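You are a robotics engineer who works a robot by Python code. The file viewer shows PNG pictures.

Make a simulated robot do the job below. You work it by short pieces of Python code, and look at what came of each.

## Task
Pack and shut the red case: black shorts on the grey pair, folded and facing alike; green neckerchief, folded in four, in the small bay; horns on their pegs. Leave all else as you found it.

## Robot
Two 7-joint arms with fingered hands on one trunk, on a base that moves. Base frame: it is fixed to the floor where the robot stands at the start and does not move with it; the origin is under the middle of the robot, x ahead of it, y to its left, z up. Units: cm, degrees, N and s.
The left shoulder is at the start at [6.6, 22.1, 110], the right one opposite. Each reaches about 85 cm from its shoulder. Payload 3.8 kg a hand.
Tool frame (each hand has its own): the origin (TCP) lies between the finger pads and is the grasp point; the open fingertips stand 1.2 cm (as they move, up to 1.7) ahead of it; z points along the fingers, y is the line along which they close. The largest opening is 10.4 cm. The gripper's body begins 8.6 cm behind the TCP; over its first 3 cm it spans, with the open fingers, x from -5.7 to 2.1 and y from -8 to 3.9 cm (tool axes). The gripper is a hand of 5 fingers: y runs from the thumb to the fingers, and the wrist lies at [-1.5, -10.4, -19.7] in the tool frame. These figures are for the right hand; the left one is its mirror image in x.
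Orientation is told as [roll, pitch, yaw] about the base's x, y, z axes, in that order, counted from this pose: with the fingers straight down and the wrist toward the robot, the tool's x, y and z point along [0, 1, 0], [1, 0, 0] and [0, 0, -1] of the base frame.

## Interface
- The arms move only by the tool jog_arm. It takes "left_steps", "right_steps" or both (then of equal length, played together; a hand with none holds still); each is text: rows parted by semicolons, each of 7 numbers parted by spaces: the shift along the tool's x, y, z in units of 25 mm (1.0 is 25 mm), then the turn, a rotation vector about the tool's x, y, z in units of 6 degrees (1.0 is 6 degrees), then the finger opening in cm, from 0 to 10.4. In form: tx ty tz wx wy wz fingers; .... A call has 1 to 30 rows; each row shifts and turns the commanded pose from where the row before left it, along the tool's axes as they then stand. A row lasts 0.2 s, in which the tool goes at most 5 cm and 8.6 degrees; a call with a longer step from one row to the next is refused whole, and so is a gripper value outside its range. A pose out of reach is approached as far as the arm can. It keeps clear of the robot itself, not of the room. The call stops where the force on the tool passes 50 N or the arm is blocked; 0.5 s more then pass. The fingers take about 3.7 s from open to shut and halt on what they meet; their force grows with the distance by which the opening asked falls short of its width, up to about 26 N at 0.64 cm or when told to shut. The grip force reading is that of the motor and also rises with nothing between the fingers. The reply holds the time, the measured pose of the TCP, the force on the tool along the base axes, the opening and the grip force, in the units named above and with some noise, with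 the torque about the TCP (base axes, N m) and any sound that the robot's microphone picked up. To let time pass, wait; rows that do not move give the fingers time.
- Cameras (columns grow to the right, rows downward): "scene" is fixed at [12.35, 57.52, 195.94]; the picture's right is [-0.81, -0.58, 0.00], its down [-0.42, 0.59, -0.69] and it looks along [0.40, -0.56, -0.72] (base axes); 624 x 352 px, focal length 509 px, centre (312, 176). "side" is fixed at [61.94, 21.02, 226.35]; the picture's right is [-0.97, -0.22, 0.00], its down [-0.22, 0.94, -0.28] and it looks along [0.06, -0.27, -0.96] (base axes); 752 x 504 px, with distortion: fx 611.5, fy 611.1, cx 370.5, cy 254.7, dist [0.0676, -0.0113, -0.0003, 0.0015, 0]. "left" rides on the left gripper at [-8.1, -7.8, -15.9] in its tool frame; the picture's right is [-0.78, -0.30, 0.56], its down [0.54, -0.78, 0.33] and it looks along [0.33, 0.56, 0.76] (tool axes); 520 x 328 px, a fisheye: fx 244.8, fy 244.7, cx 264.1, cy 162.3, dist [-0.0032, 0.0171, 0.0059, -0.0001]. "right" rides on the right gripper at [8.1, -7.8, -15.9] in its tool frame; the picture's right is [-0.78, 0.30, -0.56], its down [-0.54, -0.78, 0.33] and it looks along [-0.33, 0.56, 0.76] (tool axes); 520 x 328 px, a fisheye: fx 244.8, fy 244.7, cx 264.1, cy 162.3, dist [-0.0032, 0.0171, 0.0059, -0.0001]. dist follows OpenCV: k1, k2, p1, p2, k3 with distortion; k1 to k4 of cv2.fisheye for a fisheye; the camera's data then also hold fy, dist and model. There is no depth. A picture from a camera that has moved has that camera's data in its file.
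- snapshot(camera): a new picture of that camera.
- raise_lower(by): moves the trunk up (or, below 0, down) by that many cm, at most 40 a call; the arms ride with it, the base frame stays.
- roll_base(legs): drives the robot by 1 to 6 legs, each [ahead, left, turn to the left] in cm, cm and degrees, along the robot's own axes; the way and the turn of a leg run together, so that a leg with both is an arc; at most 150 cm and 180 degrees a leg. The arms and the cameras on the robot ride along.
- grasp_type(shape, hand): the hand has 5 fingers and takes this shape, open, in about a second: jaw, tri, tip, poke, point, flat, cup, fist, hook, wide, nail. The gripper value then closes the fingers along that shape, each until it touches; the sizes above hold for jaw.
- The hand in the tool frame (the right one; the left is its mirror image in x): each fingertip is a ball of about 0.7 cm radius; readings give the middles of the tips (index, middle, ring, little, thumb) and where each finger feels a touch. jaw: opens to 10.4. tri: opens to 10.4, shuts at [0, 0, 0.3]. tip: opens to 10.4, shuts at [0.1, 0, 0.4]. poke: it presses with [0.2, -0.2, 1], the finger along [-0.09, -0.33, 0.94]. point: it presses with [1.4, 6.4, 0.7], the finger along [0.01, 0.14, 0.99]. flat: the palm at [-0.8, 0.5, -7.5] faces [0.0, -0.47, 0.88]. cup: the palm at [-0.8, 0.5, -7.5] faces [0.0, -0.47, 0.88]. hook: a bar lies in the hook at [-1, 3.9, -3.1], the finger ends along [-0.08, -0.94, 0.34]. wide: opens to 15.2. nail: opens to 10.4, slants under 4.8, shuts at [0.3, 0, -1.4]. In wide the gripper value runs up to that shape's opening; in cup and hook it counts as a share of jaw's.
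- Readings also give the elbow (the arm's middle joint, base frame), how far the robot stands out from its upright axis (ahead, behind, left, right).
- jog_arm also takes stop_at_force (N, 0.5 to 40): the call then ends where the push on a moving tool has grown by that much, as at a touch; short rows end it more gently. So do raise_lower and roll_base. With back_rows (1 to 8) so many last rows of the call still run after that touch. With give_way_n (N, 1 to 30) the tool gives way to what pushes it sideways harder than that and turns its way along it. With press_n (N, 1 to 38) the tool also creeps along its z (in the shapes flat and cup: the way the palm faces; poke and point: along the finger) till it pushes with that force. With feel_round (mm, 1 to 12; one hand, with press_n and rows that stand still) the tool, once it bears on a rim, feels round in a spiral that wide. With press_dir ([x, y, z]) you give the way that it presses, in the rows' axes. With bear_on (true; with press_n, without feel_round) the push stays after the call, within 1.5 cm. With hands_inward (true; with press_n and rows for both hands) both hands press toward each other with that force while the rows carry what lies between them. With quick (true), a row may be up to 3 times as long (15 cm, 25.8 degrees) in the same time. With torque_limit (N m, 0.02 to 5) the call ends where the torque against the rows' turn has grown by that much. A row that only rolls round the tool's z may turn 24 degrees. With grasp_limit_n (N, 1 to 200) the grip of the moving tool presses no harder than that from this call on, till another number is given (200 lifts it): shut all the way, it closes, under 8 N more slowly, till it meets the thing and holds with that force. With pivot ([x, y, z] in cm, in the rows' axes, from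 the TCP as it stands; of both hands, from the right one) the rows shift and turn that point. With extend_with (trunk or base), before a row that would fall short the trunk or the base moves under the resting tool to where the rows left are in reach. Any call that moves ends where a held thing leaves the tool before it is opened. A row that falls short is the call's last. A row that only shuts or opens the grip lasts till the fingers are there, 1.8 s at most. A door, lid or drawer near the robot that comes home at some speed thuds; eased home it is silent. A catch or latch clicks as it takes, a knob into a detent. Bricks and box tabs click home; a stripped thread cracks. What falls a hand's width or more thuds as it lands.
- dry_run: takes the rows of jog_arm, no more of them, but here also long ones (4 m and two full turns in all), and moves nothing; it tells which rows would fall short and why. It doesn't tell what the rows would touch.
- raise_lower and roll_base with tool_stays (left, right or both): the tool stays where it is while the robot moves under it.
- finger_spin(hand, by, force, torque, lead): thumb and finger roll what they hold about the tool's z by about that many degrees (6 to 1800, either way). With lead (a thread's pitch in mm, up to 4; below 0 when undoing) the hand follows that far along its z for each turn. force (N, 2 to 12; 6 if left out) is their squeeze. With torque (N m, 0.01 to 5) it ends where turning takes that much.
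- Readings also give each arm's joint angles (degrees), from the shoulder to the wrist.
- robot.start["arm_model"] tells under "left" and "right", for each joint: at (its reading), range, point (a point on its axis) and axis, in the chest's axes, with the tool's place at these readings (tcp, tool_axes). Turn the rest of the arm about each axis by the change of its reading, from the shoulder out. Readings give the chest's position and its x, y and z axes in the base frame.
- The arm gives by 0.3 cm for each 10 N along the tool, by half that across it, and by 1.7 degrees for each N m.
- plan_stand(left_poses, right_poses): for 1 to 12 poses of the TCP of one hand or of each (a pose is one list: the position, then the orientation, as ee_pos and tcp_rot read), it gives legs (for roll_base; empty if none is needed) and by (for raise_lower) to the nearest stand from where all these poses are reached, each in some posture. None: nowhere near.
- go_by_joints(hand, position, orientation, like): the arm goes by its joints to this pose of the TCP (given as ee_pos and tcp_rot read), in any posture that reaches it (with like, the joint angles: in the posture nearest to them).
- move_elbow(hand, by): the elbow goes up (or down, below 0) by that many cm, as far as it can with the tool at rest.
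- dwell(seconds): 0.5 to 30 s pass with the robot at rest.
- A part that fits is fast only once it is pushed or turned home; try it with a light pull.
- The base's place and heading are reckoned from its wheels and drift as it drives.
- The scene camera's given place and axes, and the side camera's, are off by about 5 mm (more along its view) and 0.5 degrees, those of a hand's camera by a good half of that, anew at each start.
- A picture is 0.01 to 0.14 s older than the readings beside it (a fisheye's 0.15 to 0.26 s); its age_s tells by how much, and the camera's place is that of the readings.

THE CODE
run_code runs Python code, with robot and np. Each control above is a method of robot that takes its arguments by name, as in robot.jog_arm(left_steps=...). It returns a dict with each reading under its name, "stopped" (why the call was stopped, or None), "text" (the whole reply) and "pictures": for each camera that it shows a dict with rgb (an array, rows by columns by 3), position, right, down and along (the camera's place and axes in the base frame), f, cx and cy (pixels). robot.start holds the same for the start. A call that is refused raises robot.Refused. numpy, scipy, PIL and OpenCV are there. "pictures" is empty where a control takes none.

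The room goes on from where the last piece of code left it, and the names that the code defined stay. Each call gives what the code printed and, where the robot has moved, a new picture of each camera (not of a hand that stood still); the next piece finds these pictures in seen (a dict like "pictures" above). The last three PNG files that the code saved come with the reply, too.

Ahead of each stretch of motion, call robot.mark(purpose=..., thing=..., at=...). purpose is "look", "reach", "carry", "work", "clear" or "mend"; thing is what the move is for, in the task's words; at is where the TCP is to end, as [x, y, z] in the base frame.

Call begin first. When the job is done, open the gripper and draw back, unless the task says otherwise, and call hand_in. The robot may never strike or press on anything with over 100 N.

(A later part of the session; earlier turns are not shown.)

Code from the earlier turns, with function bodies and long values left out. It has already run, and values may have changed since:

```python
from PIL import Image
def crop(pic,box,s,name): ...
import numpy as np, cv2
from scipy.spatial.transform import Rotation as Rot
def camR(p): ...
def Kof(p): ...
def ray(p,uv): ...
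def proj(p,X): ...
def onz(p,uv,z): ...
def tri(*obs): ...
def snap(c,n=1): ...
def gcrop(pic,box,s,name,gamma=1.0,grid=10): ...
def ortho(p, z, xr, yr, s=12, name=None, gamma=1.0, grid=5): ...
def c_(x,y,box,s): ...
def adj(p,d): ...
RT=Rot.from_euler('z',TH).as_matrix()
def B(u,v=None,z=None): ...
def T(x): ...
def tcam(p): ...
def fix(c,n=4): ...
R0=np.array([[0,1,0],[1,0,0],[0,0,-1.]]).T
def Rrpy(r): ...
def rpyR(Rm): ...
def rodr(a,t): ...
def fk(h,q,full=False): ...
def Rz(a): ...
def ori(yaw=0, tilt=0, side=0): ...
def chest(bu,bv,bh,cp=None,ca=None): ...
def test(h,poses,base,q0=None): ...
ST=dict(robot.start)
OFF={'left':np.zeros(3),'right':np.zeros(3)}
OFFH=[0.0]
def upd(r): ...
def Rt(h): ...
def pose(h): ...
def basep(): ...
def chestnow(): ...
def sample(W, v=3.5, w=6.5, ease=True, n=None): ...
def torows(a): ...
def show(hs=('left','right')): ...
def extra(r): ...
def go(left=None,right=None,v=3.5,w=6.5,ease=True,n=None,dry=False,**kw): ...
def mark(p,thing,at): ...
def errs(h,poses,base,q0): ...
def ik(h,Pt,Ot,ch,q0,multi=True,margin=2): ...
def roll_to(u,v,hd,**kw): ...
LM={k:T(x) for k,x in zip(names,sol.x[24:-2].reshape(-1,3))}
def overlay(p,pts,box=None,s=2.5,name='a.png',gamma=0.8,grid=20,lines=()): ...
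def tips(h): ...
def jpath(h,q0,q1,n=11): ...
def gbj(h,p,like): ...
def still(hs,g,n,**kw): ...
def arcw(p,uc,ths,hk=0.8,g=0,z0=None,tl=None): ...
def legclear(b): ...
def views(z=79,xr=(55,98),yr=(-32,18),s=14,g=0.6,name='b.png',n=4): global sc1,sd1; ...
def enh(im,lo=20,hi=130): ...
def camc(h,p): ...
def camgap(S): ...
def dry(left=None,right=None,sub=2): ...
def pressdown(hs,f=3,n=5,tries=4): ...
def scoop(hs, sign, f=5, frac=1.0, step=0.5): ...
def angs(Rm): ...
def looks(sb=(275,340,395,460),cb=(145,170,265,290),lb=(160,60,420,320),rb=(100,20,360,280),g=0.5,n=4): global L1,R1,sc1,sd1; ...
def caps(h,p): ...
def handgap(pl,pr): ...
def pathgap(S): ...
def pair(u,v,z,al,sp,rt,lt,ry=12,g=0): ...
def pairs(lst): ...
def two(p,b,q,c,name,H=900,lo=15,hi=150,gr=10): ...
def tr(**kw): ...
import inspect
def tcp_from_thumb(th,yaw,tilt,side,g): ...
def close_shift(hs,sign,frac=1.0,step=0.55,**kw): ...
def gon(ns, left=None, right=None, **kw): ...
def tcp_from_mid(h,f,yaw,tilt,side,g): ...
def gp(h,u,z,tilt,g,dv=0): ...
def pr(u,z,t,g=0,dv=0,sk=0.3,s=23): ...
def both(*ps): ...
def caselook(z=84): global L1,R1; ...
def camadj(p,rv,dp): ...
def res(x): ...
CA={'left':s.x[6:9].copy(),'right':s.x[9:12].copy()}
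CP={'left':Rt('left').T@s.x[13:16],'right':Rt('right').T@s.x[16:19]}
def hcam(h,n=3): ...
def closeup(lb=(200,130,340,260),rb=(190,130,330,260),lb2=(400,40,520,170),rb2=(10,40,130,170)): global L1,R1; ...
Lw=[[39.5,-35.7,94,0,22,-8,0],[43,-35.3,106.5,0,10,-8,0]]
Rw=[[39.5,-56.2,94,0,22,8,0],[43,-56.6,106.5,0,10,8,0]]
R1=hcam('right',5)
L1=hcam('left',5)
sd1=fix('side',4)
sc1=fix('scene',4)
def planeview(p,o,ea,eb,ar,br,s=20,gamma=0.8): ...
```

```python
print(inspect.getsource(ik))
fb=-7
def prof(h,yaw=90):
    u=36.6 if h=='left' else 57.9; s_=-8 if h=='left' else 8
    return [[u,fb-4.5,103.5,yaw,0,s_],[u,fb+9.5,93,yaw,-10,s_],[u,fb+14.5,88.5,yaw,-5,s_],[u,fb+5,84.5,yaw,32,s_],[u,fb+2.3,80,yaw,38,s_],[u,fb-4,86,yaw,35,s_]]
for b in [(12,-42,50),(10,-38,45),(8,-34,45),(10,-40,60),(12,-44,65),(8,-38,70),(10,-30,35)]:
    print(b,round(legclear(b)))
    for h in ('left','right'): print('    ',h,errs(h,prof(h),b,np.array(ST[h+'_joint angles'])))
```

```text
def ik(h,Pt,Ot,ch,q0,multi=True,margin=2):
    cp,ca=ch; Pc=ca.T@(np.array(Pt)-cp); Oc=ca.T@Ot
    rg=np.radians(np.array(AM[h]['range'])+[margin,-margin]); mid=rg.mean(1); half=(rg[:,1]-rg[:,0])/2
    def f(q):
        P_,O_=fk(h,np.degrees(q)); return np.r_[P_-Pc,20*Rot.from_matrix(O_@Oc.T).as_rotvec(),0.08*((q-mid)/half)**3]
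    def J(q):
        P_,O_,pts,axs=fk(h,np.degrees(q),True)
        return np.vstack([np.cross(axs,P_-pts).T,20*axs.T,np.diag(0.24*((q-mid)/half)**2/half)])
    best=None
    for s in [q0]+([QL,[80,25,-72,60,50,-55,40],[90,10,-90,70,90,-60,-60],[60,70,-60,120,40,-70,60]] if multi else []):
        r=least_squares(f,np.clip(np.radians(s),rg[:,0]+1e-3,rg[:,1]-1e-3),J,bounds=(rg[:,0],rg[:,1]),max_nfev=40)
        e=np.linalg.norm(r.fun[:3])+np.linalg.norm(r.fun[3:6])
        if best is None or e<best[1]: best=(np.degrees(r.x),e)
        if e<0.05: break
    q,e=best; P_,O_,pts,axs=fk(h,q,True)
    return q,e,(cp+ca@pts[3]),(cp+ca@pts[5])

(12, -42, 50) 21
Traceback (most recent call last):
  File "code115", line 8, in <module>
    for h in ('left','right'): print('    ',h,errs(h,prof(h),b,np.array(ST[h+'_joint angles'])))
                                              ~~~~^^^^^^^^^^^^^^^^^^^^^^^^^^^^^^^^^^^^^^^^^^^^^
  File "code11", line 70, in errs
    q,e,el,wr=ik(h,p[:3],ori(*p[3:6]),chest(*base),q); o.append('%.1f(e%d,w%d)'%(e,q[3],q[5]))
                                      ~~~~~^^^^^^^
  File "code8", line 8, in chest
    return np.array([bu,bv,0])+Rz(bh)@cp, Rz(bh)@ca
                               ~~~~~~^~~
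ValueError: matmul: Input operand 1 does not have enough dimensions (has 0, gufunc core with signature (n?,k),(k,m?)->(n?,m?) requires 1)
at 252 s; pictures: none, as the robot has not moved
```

```python
HCA,HCP=CA,CP
def hcam(h,n=3):
    p=tcam(snap(h,n)); return camadj(p,HCA[h],OFF[h]+Rt(h)@HCP[h])
b=basep(); c0,c1=chestnow()
CP=Rz(-b[2])@(c0-np.array([b[0],b[1],0])); CA=Rz(-b[2])@c1
print(CP,CA.round(3))
for b in [(12,-42,50),(10,-38,45),(8,-34,45),(10,-40,60),(12,-44,65),(8,-38,70),(10,-30,35)]:
    print(b,round(legclear(b)))
    for h in ('left','right'): print('    ',h,errs(h,prof(h),b,np.array(ST[h+'_joint angles'])))
```

```text
[  2.64957913   0.17700404 110.67      ] [[ 0.98  -0.005  0.197]
 [ 0.005  1.     0.001]
 [-0.197 -0.     0.98 ]]
(12, -42, 50) 21
     left 0.0(e121,w-97) 0.0(e115,w-89) 0.0(e112,w-89) 0.0(e119,w-112) 0.0(e112,w-113) 0.0(e118,w-94)
     right 0.0(e103,w-73) 0.0(e66,w-73) 0.0(e55,w-65) 0.0(e100,w-26) 0.0(e100,w-19) 0.0(e115,w-24)
(10, -38, 45) 22
     left 0.0(e120,w-98) 0.0(e119,w-91) 0.0(e117,w-92) 0.0(e118,w-111) 0.0(e110,w-94) 0.0(e114,w-97)
     right 0.0(e102,w-74) 0.0(e67,w-73) 0.0(e57,w-67) 0.0(e99,w-27) 0.0(e98,w-24) 0.0(e112,w-31)
(8, -34, 45) 27
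     left 0.0(e114,w-98) 0.0(e118,w-91) 0.0(e116,w-92) 0.0(e113,w-112) 0.0(e104,w-96) 0.0(e106,w-101)
     right 0.0(e104,w-75) 0.0(e74,w-74) 0.0(e66,w-67) 0.0(e101,w-24) 0.0(e99,w-26) 0.0(e112,w-31)
(10, -40, 60) 28
     left 0.0(e109,w-94) 0.0(e103,w-86) 0.0(e100,w-86) 0.0(e108,w-113) 0.0(e101,w-113) 0.0(e107,w-102)
     right 0.0(e111,w-74) 0.0(e82,w-74) 0.0(e73,w-66) 0.0(e108,w-13) 0.0(e106,w-19) 0.0(e120,w-36)
(12, -44, 65) 27
     left 0.0(e109,w-93) 0.0(e98,w-84) 0.0(e93,w-83) 0.0(e108,w-113) 0.0(e102,w-113) 0.0(e110,w-113)
     right 0.0(e112,w-74) 0.0(e81,w-73) 0.0(e72,w-65) 0.0(e109,w-7) 0.0(e108,w7) 0.0(e122,w13)
(8, -38, 70) 35
     left 0.0(e98,w-93) 0.0(e91,w-85) 0.0(e87,w-84) 0.0(e96,w-112) 0.0(e90,w-99) 0.0(e96,w-101)
     right 0.0(e116,w-70) 0.0(e93,w-73) 0.0(e86,w-64) 0.0(e113,w12) 0.0(e110,w30) 0.0(e122,w30)
(10, -30, 35) 25
     left 0.0(e121,w-100) 0.0(e132,w-95) 0.0(e132,w-98) 0.0(e121,w-99) 0.0(e110,w-97) 0.0(e111,w-104)
     right 0.0(e104,w-75) 0.0(e76,w-73) 0.0(e67,w-67) 0.0(e102,w-30) 0.0(e99,w-30) 0.0(e112,w-39)
at 252 s; pictures: none, as the robot has not moved
```

```python
mark('carry','green neckerchief',(47,-11.5,103.5))
r=go(left=[[42.5,-35.5,109.4,0,5,-8,0]],right=[[42.5,-56.4,108.6,0,5,8,0]],v=1.5)
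r=roll_to(11,-44,50)
print(pose('left'),pose('right'))
def prof2(h):
    u=36.6 if h=='left' else 57.6; s_=-10 if h=='left' else 8; yaw=80 if h=='left' else 86; dz=0.8 if h=='left' else 0
    return [[u,fb-4.5,103+dz,yaw,0,s_,0],[u,fb+1.5,99+dz,yaw,-5,s_,0],[u,fb+9.5,92.8+dz*.7,yaw,-10,s_,0],[u,fb+14.5,88.3+dz*.5,yaw,-5,s_,0],[u,fb+10.5,86.8,yaw,15,s_,0],[u,fb+5,84.3,yaw,30,s_,0],[u,fb+2.3,80,yaw,35,s_,0]]
S=dry(left=prof2('left'),right=prof2('right'),sub=4); print(pathgap(S))
```

```text
| left joints allow a turn about the tool's z of: [160.0, -140.0]
   | right joints allow a turn about the tool's z of: [140.0, -170.0]
t 253.4 stopped None base [-10.4 -46.5  -0.2]
  left [42.52, -35.42, 109.36, -0.0, 5.2, -7.9] w 0.0 gf 26.0 F [0.6, -0.7, 0.1] q [102.0, 44.0, -59.0, 114.0, 66.0, -95.0, 65.0]
  right [42.49, -56.51, 108.63, 0.2, 5.1, 7.9] w 0.06 gf 25.5 F [0.2, 0.9, 0.1] q [102.0, 47.0, -59.0, 115.0, 68.0, -94.0, 64.0]
t 257.0 stopped None base [ 11.3 -43.4  50.3]
  left [37.6, 3.91, 109.3, 50.3, 5.2, -7.8] w 0.0 gf 26.1 F [0.3, 0.2, 0.1] q [102.0, 44.0, -59.0, 114.0, 66.0, -95.0, 65.0]
  right [53.39, -9.86, 108.55, 50.5, 5.0, 7.8] w 0.06 gf 25.8 F [0.1, 0.2, 0.4] q [102.0, 47.0, -59.0, 115.0, 68.0, -94.0, 64.0]
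[ 37.60213232   3.91031237 109.3         50.3          5.2
  -7.8       ] [ 53.39112198  -9.85566275 108.55        50.5          5.
   7.8       ]
28 rows: every row is in reach
(4.2, 'cam', 'cam')
at 258 s; pictures: scene, right, left, side
```

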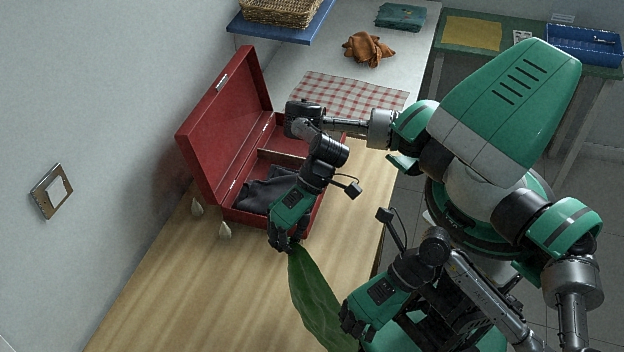

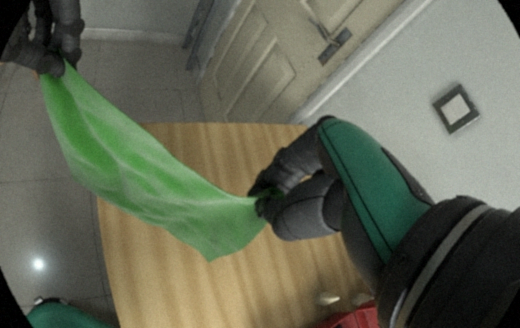

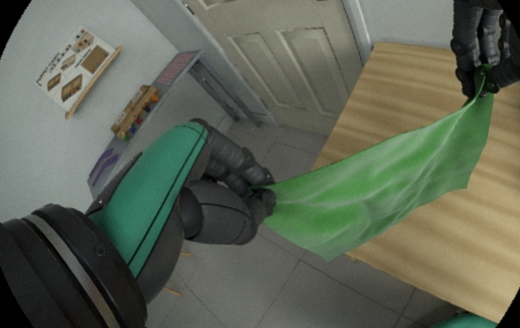

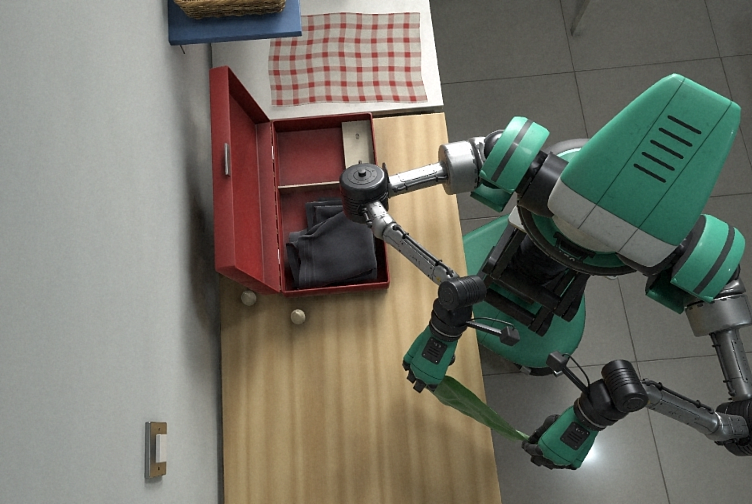

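```python
def pairat(c,ang,z,yawl,yawr,t,sp=21.0,dz=0.75):
    d=np.array([-np.sin(np.radians(ang)),np.cos(np.radians(ang))])*sp/2
    return [c[0]+d[0],c[1]+d[1],z+dz,yawl,t,-9,0],[c[0]-d[0],c[1]-d[1],z,yawr,t,8,0]
W=both(pairat((46.2,-7),70,106.8,66,68,3),pairat((47.1,-11.5),90,104,80,86,0))
r=go(**W,v=2.5,w=5)
R1=hcam('right',5); L1=hcam('left',5); sd1=fix('side',5); sc1=fix('scene',5)
ed=[(np.array([37,21.5,77.8]),np.array([37,-40,77.8])),(np.array([37,21.5,77.8]),np.array([98.5,21.5,77.8]))]
pts=list(tips('left'))+list(tips('right'))+[LM['horn1 tip'],LM['case bottom near left'],LM['case rim near left']]
a=overlay(L1,pts,(200,0,520,328),2.6,None,0.7,20,ed); b=overlay(R1,pts,(0,0,400,328),2.6,None,0.7,20,ed); Image.fromarray(np.hstack([a,b])).save('a.png')
a=overlay(sd1,pts,(370,280,560,420),5,None,0.7,10,ed); b=overlay(sc1,pts,(250,212,440,352),5,None,0.7,10,ed); Image.fromarray(np.hstack([a,b])).save('b.png')
```

```text
| left joints allow a turn about the tool's z of: [280.0, -90.0]
   | right joints allow a turn about the tool's z of: [160.0, -100.0]
t 260.9 stopped None base [ 11.3 -43.4  50.3]
  left [36.61, -11.59, 104.79, 80.1, 0.2, -9.3] w 0.0 gf 26.3 F [1.4, 0.4, 0.1] q [126.0, 25.0, -83.0, 124.0, 83.0, -108.0, 127.0]
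  right [57.62, -11.51, 104.08, 85.9, 0.3, 8.0] w 0.06 gf 26.5 F [-0.6, 0.2, 0.2] q [92.0, 54.0, -54.0, 104.0, 90.0, -81.0, 15.0]
at 262 s; pictures: scene, right, left, side, a.png, b.png
```

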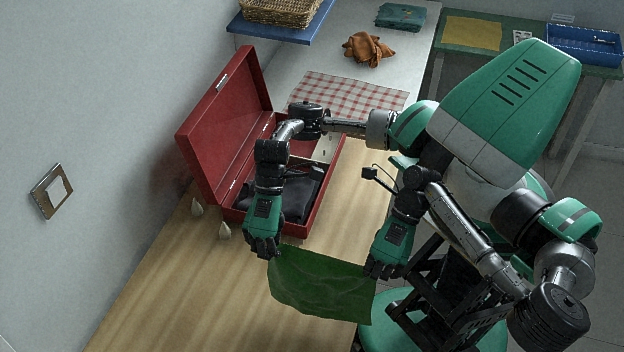

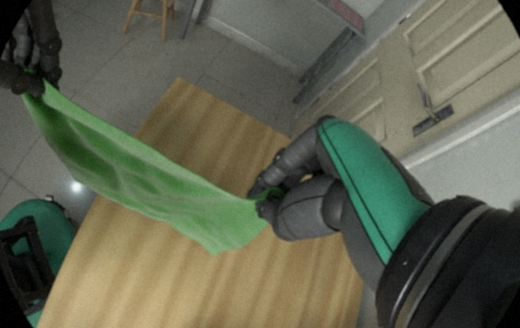

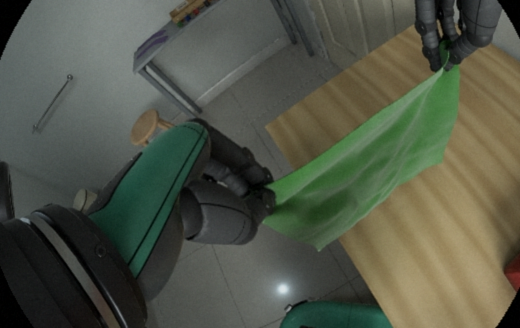

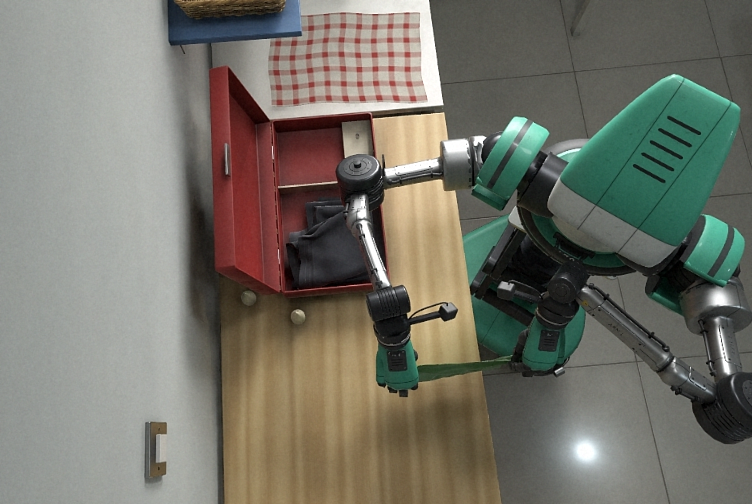

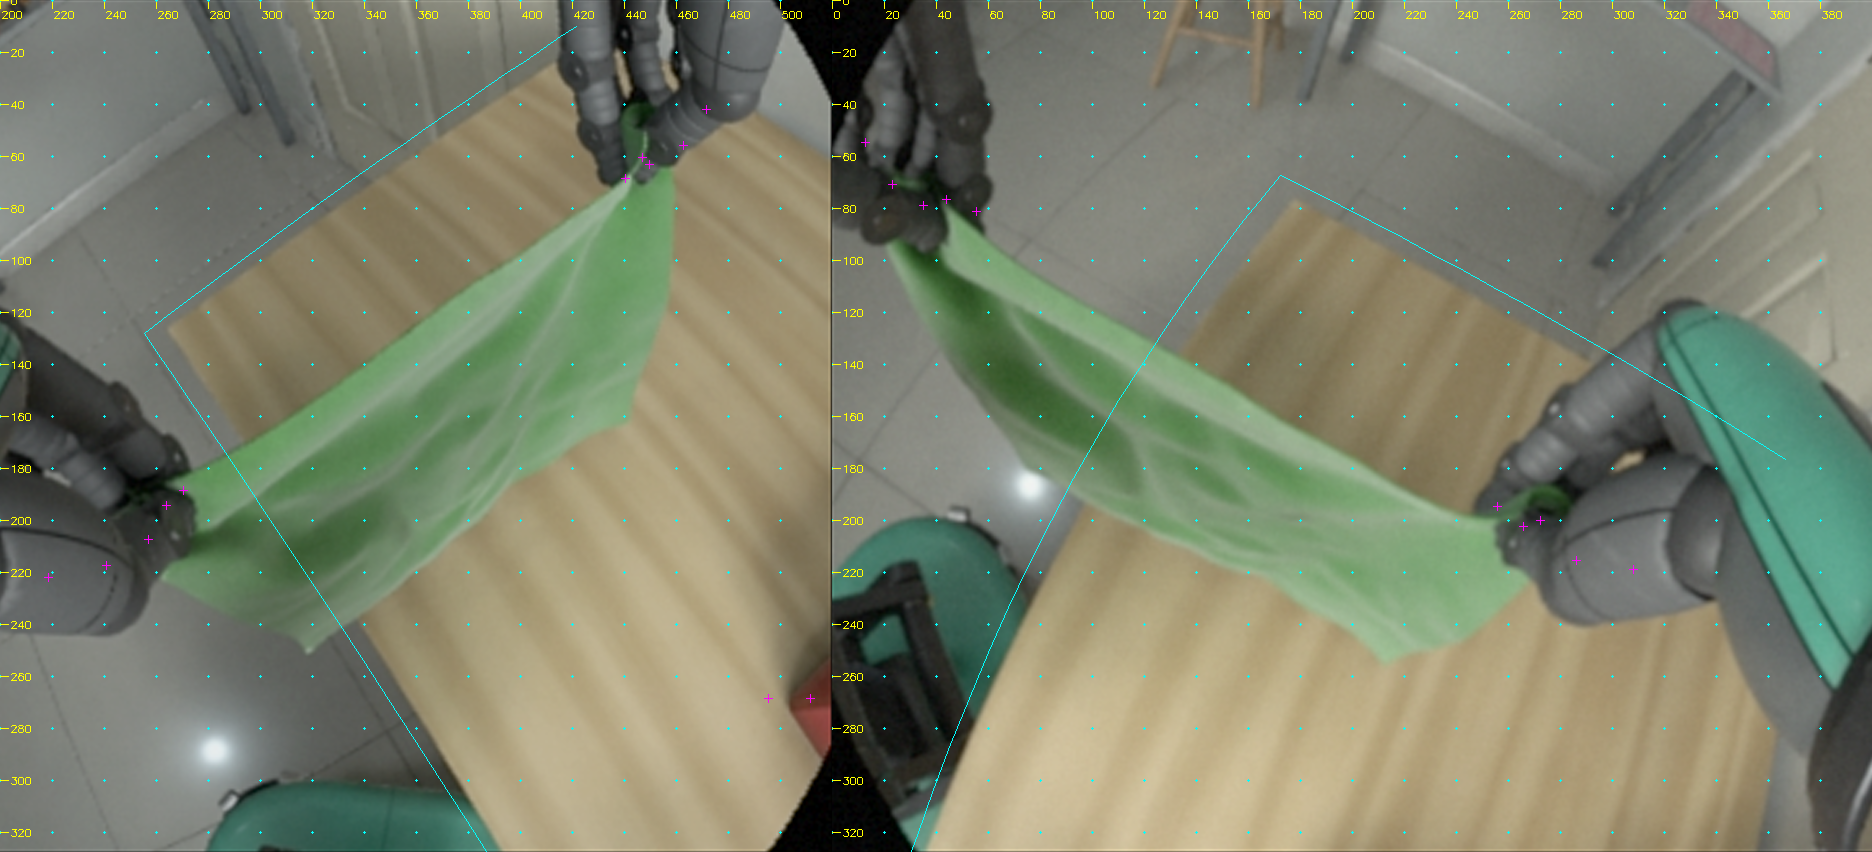

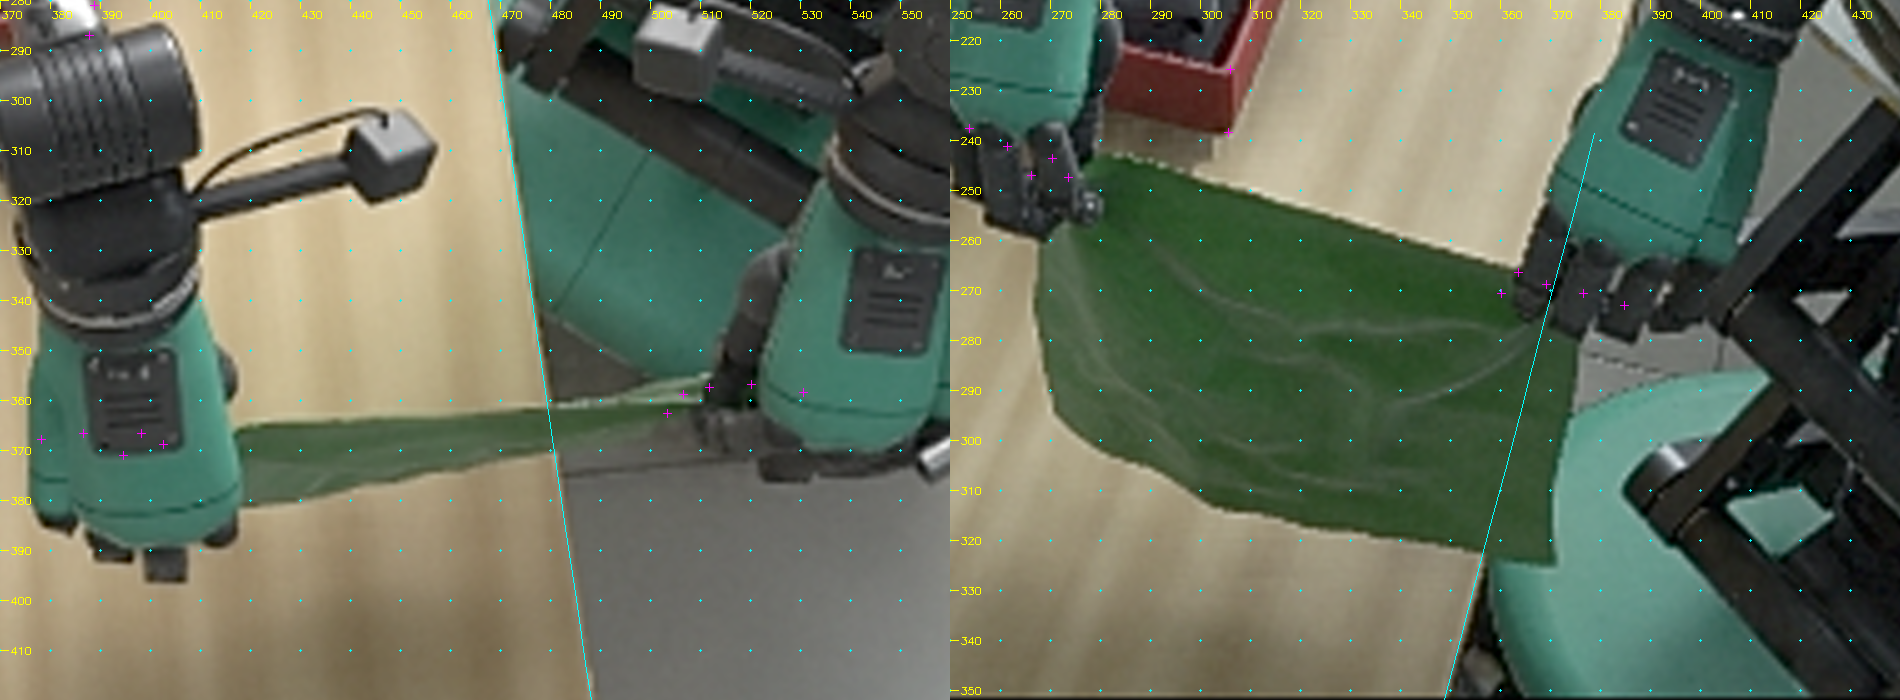

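```python
def ray(p,uv):
    a=onz(p,uv,0.0)-p['position']; return a/np.linalg.norm(a)
bl=tr(L=(318,251),R=(73,179)); br=tr(L=(441,161.5),R=(212,255)); print(bl,br)
print('scene at that z',onz(sc1,(370.5,325),bl[0][2]),onz(sc1,(270.5,294),br[0][2]))
for p,uvs in ((L1,[(264,126),(342,240),(392,326),(503,272)]),(R1,[(177,77),(94,198),(35,325)])):
    print([onz(p,uv,77.8).round(1).tolist() for uv in uvs])
print('right index',tips('right')[0].round(1),onz(sc1,(277,253),tips('right')[0][2]).round(1))
print('left index',tips('left')[0].round(1),onz(sc1,(365.5,273),tips('left')[0][2]).round(1),onz(sd1,(512,365),tips('left')[0][2]).round(1))
```

```text
Traceback (most recent call last):
  File "code2", line 34, in onz
    d=ray(p,uv); o=p['position']
  File "code120", line 2, in ray
    a=onz(p,uv,0.0)-p['position']; return a/np.linalg.norm(a)
      ~~~^^^^^^^^^^
  File "code2", line 34, in onz
    d=ray(p,uv); o=p['position']
  File "code120", line 2, in ray
    a=onz(p,uv,0.0)-p['position']; return a/np.linalg.norm(a)
      ~~~^^^^^^^^^^
RecursionError: maximum recursion depth exceeded
at 262 s; pictures: none, as the robot has not moved
```

```python
import linecache,re
src=''.join(linecache.getlines('code2'))
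m=re.search(r'def ray\(.*?(?=\ndef )',src,re.S); print(m.group(0)); exec(m.group(0))
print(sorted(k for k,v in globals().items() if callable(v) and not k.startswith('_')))
bl=tr(L=(318,251),R=(73,179)); br=tr(L=(441,161.5),R=(212,255)); print(bl,br)
print('scene at that z',onz(sc1,(370.5,325),bl[0][2]),onz(sc1,(270.5,294),br[0][2]))
for p,uvs in ((L1,[(264,126),(342,240),(392,326),(503,272)]),(R1,[(177,77),(94,198),(35,325)])):
    print([onz(p,uv,77.8).round(1).tolist() for uv in uvs])
print('right index',tips('right')[0].round(1),onz(sc1,(277,253),tips('right')[0][2]).round(1))
print('left index',tips('left')[0].round(1),onz(sc1,(365.5,273),tips('left')[0][2]).round(1),onz(sd1,(512,365),tips('left')[0][2]).round(1))
```

```text
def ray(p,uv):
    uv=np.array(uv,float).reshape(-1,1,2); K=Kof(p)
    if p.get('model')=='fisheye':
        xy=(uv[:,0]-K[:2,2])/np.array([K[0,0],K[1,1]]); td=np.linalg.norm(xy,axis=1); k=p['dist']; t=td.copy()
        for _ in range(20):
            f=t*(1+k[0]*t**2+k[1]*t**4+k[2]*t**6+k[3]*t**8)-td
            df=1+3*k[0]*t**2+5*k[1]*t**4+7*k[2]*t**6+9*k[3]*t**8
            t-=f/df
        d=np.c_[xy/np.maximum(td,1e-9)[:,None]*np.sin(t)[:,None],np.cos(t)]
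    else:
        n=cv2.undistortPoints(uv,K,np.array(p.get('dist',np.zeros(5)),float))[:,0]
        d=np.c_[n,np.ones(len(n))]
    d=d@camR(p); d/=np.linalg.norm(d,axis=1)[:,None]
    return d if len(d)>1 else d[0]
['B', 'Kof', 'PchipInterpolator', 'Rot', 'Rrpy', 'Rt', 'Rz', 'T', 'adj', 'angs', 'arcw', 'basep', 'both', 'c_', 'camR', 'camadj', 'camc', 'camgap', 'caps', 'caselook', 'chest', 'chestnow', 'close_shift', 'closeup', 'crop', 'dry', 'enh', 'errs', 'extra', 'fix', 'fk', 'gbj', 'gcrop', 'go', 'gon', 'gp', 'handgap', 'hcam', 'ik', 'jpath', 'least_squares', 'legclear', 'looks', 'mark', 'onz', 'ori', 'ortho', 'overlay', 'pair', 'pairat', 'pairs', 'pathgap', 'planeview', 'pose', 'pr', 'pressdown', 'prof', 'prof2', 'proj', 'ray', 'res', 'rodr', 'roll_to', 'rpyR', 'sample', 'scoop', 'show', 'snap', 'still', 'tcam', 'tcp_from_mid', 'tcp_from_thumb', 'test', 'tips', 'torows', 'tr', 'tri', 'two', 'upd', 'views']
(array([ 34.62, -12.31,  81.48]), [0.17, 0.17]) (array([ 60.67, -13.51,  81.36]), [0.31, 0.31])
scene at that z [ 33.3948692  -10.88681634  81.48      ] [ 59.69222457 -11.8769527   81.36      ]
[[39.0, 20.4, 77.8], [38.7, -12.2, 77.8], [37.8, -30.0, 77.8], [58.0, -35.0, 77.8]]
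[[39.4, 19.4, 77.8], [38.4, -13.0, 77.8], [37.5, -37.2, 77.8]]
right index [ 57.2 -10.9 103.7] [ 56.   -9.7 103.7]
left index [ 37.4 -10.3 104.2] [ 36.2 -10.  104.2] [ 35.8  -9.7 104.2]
at 262 s; pictures: none, as the robot has not moved
```

```python
print(OFFH,OFF)
OFFB=np.array([1.0,1.0,0.0])
def TT(x): return T(x)@Rz(OFFH[0]).T
def pose(h):
    y,p,r=Rot.from_matrix(Rt(h)@R0.T).as_euler('ZYX',degrees=True)
    return np.r_[TT(ST[h+'_ee_pos'])+OFF[h],y,-p,r]
def basep():
    b=ST['robot x, y, heading']; t=TT([b[0],b[1],0])+OFFB; return np.array([t[0],t[1],b[2]-18.5+OFFH[0]])
def chestnow(): return TT(ST['chest position'])+OFFB, Rz(OFFH[0])@RT.T@np.array(ST['chest axes']).T
def hcam(h,n=3):
    p=tcam(snap(h,n))
    for k in ('position','right','down','along'): p[k]=Rz(OFFH[0])@p[k]
    return camadj(p,HCA[h],OFF[h]+Rt(h)@HCP[h])
def gbj(h,p,like):
    pos=B(Rz(-OFFH[0])@(np.array(p[:3],float)-OFF[h])); rp=rpyR(RT@Rz(-OFFH[0])@ori(*p[3:6]))
    r=upd(robot.go_by_joints(hand=h,position=[float(x) for x in pos],orientation=[float(x) for x in rp],like=[float(x) for x in like])); extra(r); show((h,)); return r
def recal(dth,at,shift):
    # turn the reckoning by dth about the point 'at', then shift it
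    global OFFB
    at=np.array([at[0],at[1],0.]); Rm=Rz(dth); sh=np.array(list(shift)+[0]*(3-len(shift)),float)
    for h in OFF: OFF[h]=Rm@(OFF[h]-at)+at+sh
    OFFB=Rm@(OFFB-at)+at+sh*[1,1,0]; OFFH[0]+=dth
recal(1.8,(47,-12),(-1.3,1.3))
R1=hcam('right',5); L1=hcam('left',5)
print(tr(L=(318,251),R=(73,179)),tr(L=(441,161.5),R=(212,255)))
for p,uvs in ((L1,[(264,126),(342,240),(392,326),(503,272)]),(R1,[(177,77),(94,198),(35,325)])):
    print([onz(p,uv,77.8).round(1).tolist() for uv in uvs])
show()
```

```text
[0.0] {'left': array([0.92, 1.4 , 0.  ]), 'right': array([ 1.02,  0.75, -0.7 ])}
(array([ 33.34, -11.4 ,  81.48]), [0.17, 0.17]) (array([ 59.41, -11.78,  81.36]), [0.31, 0.31])
[[36.7, 21.4, 77.8], [37.4, -11.2, 77.8], [37.1, -28.9, 77.8], [57.5, -33.4, 77.8]]
[[37.1, 20.5, 77.8], [37.1, -11.9, 77.8], [37.0, -36.1, 77.8]]
t 260.9 stopped None base [ 11.9 -42.2  52.1]
  left [35.31, -10.61, 104.79, 81.9, 0.2, -9.3] w 0.0 gf 26.3 F [1.4, 0.4, 0.1] q [126.0, 25.0, -83.0, 124.0, 83.0, -108.0, 127.0]
  right [56.3, -9.88, 104.08, 87.7, 0.3, 8.0] w 0.06 gf 26.5 F [-0.6, 0.2, 0.2] q [92.0, 54.0, -54.0, 104.0, 90.0, -81.0, 15.0]
at 262 s; pictures: none, as the robot has not moved
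```

```python
mark('work','green neckerchief',(47.3,-4,80))
def kp(v,z,t,dz=0.7,g=0,ul=36.8,sp=21.0): return [ul,v,z+dz,82,t,-9.5,g],[ul+sp,v,z,87,t,8,g]
W=both(kp(-9,101.6,-2),kp(-3.5,97.3,-6),kp(3.5,91.8,-10,0.5),kp(7.8,87.6,-6,0.3))
S=dry(**W,sub=3)
r=go(**W,v=1.8,w=5)
def klook(xr=(28,68),yr=(-22,18),z=78.2):
    global L1,R1
    views(z=z,xr=xr,yr=yr,s=19,g=0.8,name='b.png',n=4)
    R1=hcam('right',4); L1=hcam('left',4)
    a=ortho(L1,z,xr,yr,19,None,0.7); b=ortho(R1,z,xr,yr,19,None,0.7); Image.fromarray(np.hstack([a,b])).save('a.png')
klook()
```

```text
12 rows: every row is in reach
   | left joints allow a turn about the tool's z of: [240.0, -100.0]
   | right joints allow a turn about the tool's z of: [90.0, -30.0]
t 265.8 stopped None base [ 11.9 -42.2  52.1]
  left [36.72, 7.78, 87.83, 81.9, -6.2, -9.4] w 0.0 gf 26.0 F [1.1, 0.3, 0.1] q [111.0, 41.0, -104.0, 110.0, 62.0, -78.0, 107.0]
  right [57.79, 7.71, 87.5, 87.1, -6.4, 7.8] w 0.06 gf 25.8 F [-0.9, -0.0, 0.8] q [89.0, 19.0, -66.0, 55.0, 77.0, -68.0, -1.0]
at 266 s; pictures: scene, right, left, side, b.png, a.png
```

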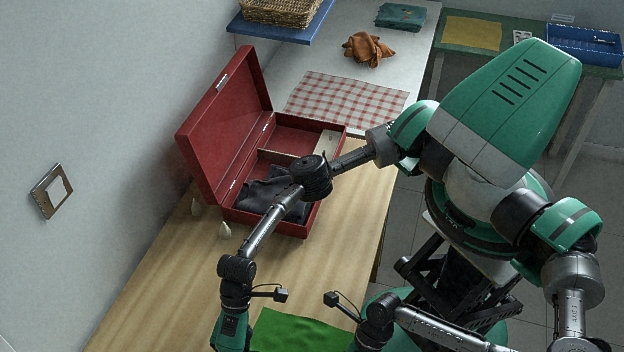

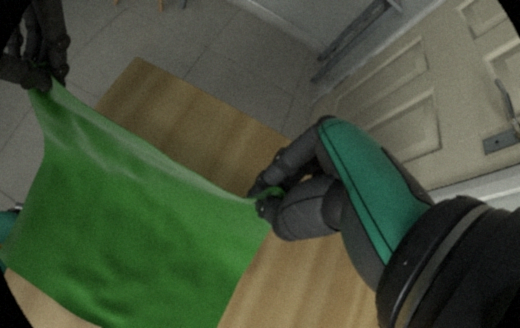

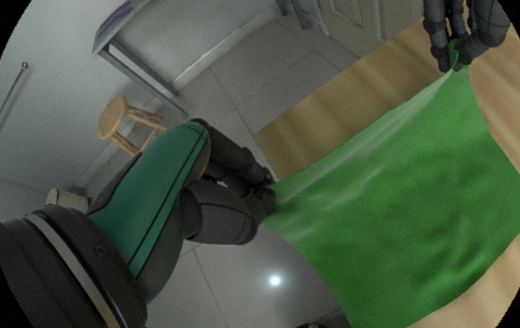

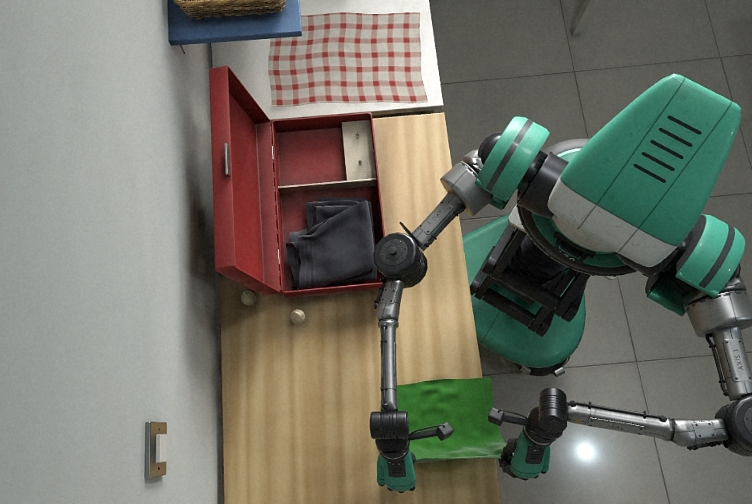

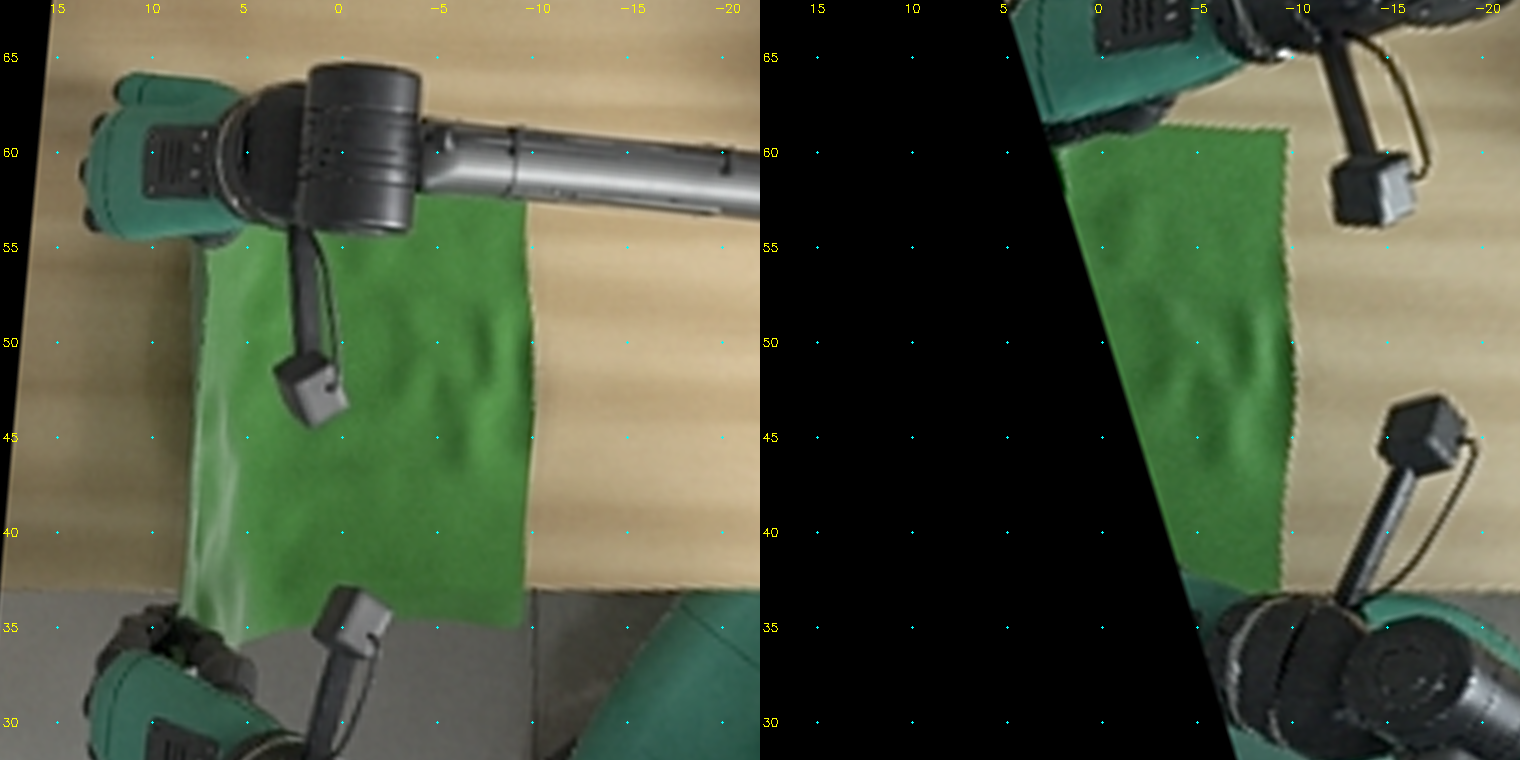

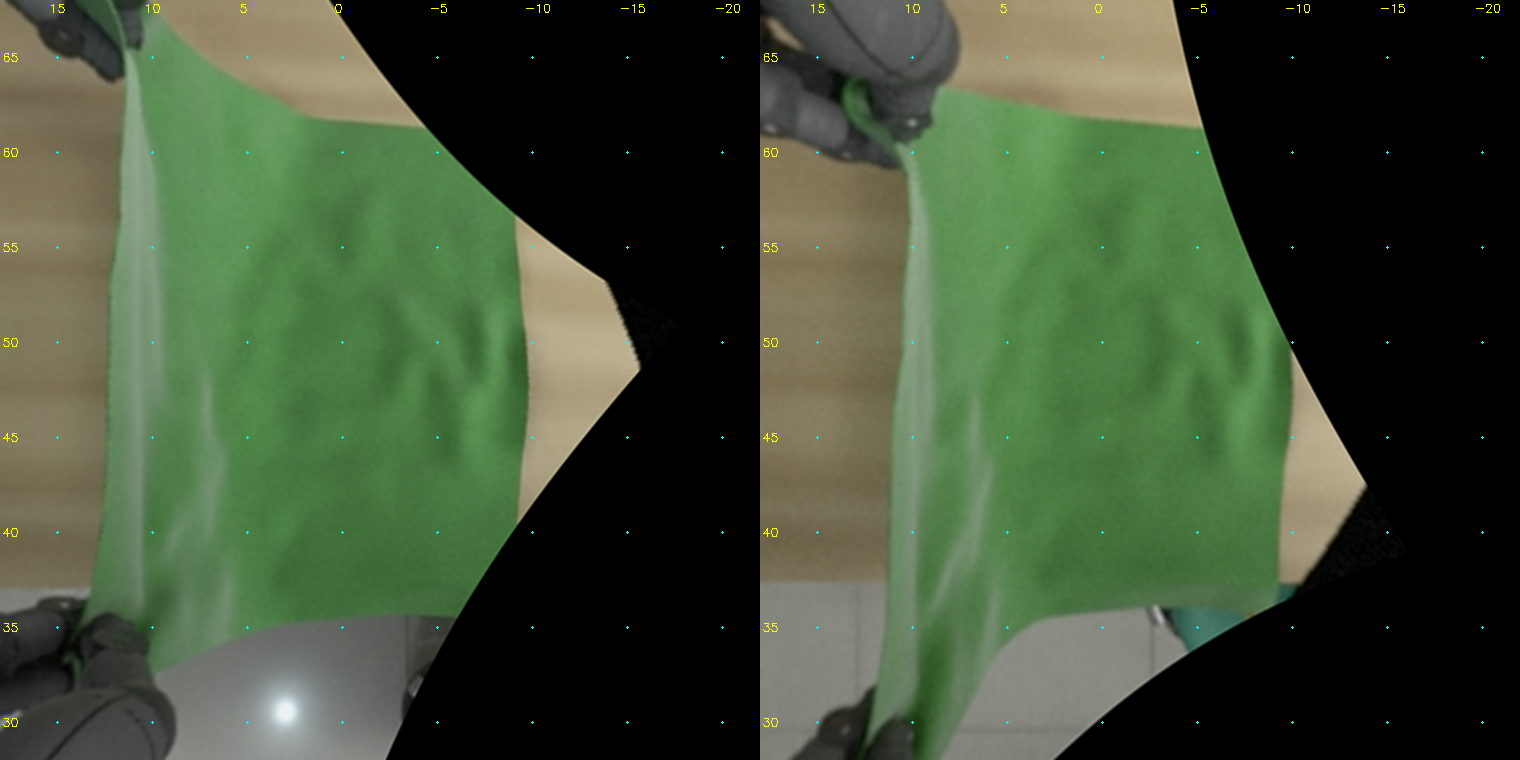

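```python
W=both(kp(4,86.5,14,0.2,ul=37.0),kp(-2.5,83.8,32,0.1,ul=37.1),kp(-6.3,80.6,42,0,ul=37.1))
S=dry(**W,sub=3)
r=go(**W,v=1.6,w=5)
klook()
```

```text
9 rows: every row is in reach
   | left joints allow a turn about the tool's z of: [140.0, 0.0]
   | right joints allow a turn about the tool's z of: [0.0, -280.0]
t 269.3 stopped None base [ 11.9 -42.2  52.1]
  left [37.08, -6.28, 80.61, 82.0, 41.9, -9.7] w 0.0 gf 26.0 F [0.2, 0.2, 1.0] q [112.0, -13.0, -137.0, 115.0, 45.0, -115.0, 166.0]
  right [58.04, -6.38, 80.48, 86.8, 41.9, 8.3] w 0.06 gf 26.1 F [0.1, -0.0, 0.1] q [64.0, 67.0, -82.0, 105.0, 69.0, 11.0, 5.0]
at 282 s; pictures: scene, right, left, side, b.png, a.png
```

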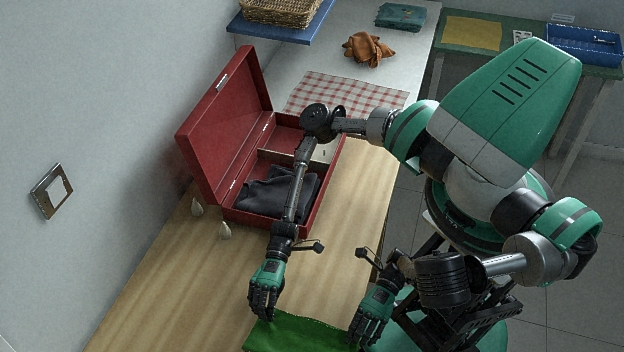

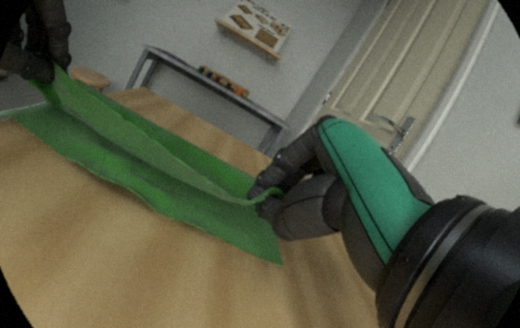

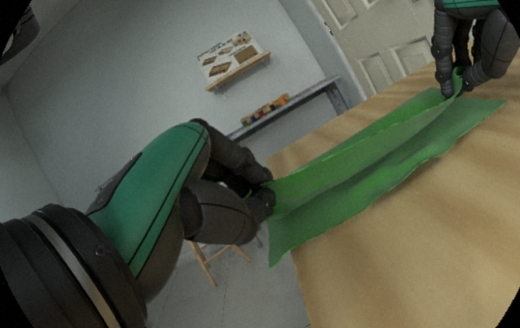

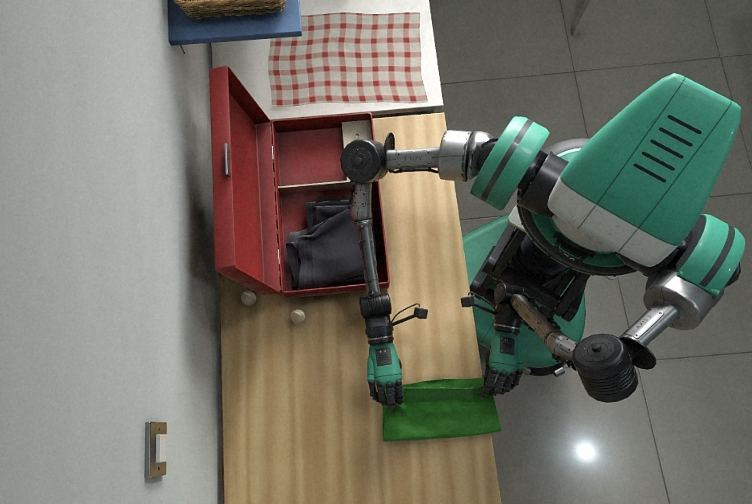

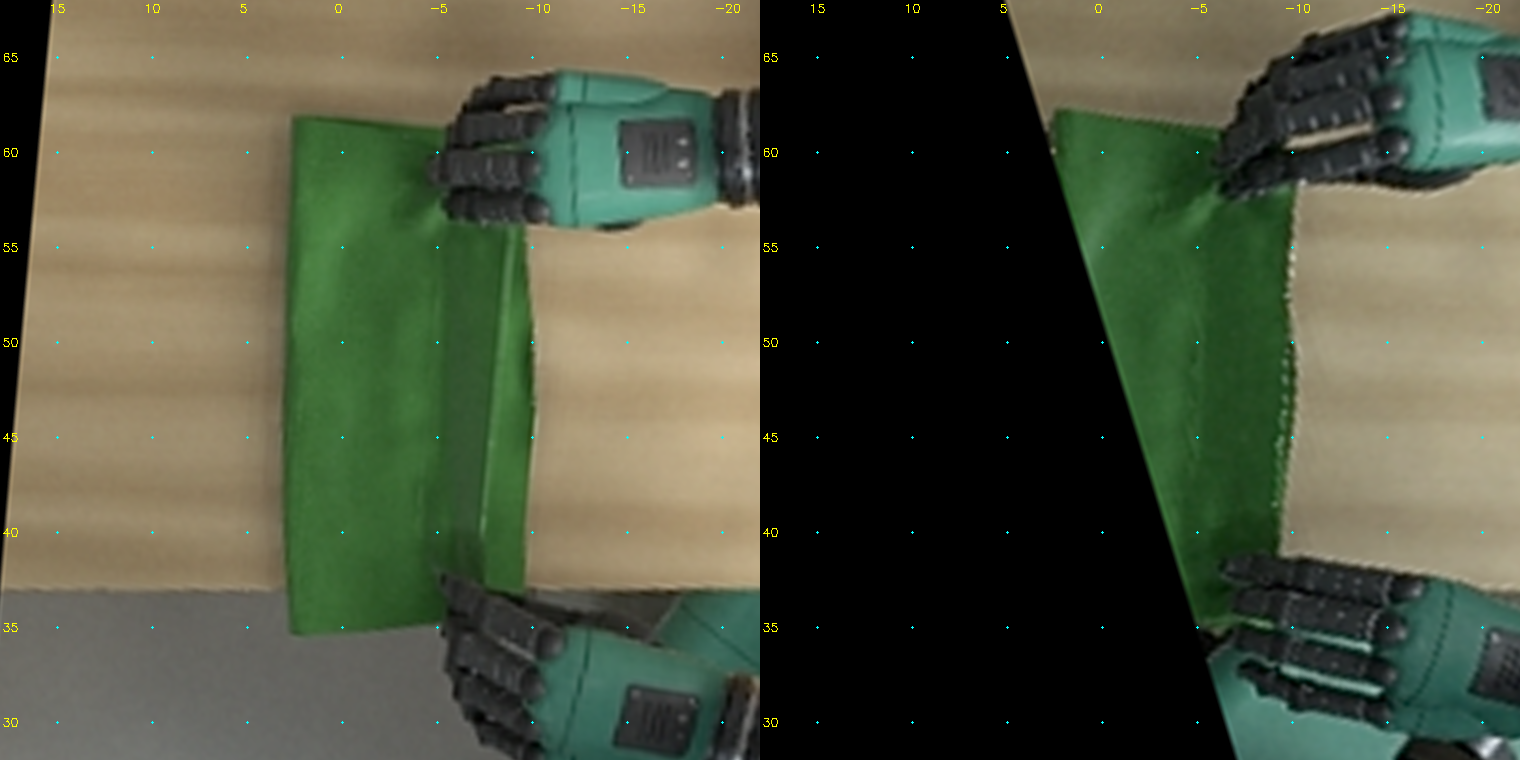

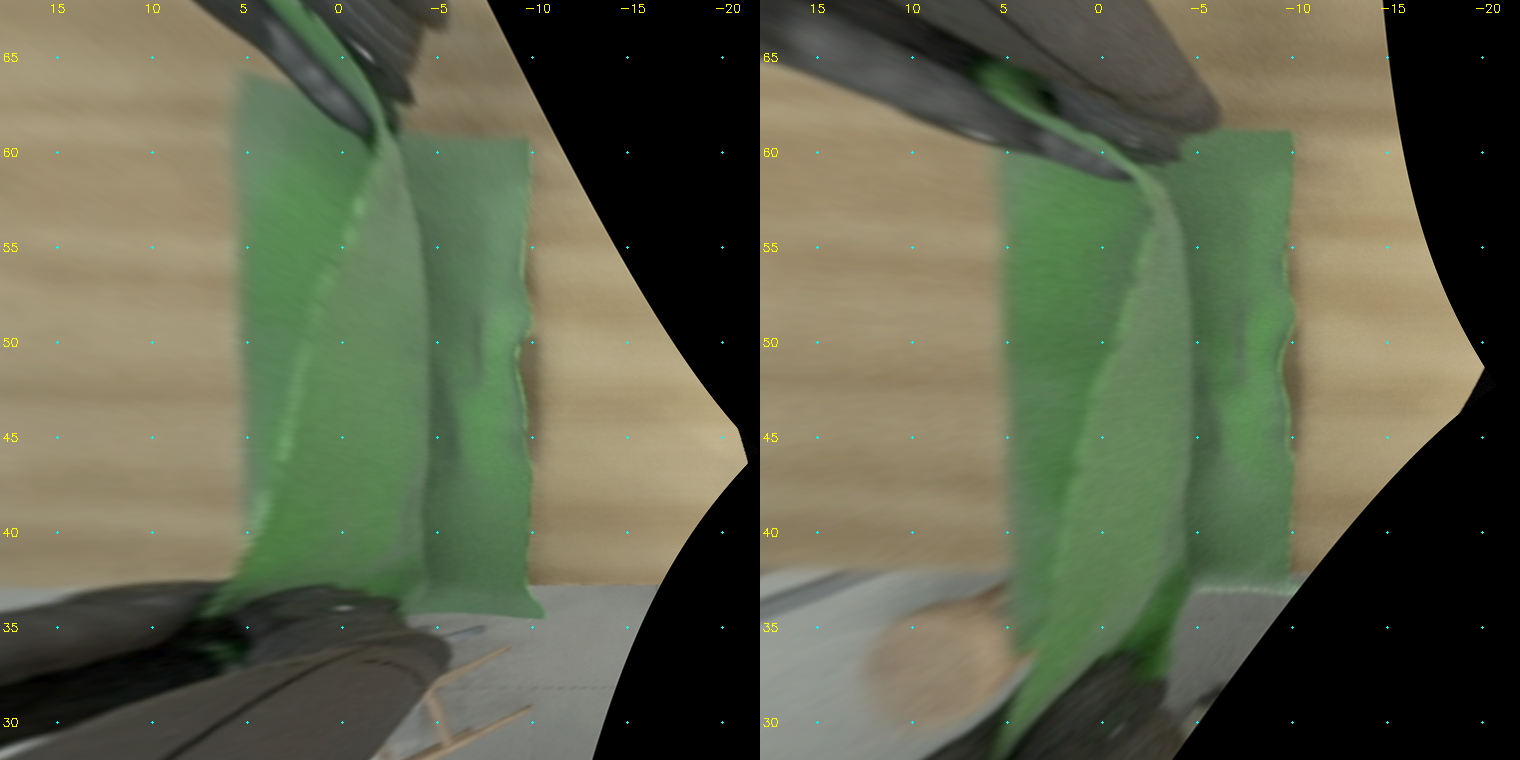

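```python
mark('clear','green neckerchief',(47,-15,86))
Lw=[[37.1,-6.7,80.4,81,40,-9.5,0.6],[37.0,-7.4,80.7,80,38,-9.5,3.0],[36.5,-11.5,81.6,77,33,-9,3.6],[35.5,-14,87,70,22,-8,4]]
Rw=[[58.1,-6.7,80.4,87,42,8,0.6],[58.1,-7.4,80.8,87,40,8,3.0],[58.1,-11.5,81.8,86,35,8,3.6],[57.5,-14,87.5,80,22,8,4]]
S=dry(left=Lw,right=Rw,sub=3); print(pathgap(S))
```

```text
12 rows: every row is in reach
(7.1, 'cam', 'cam')
at 283 s; pictures: scene, side
```

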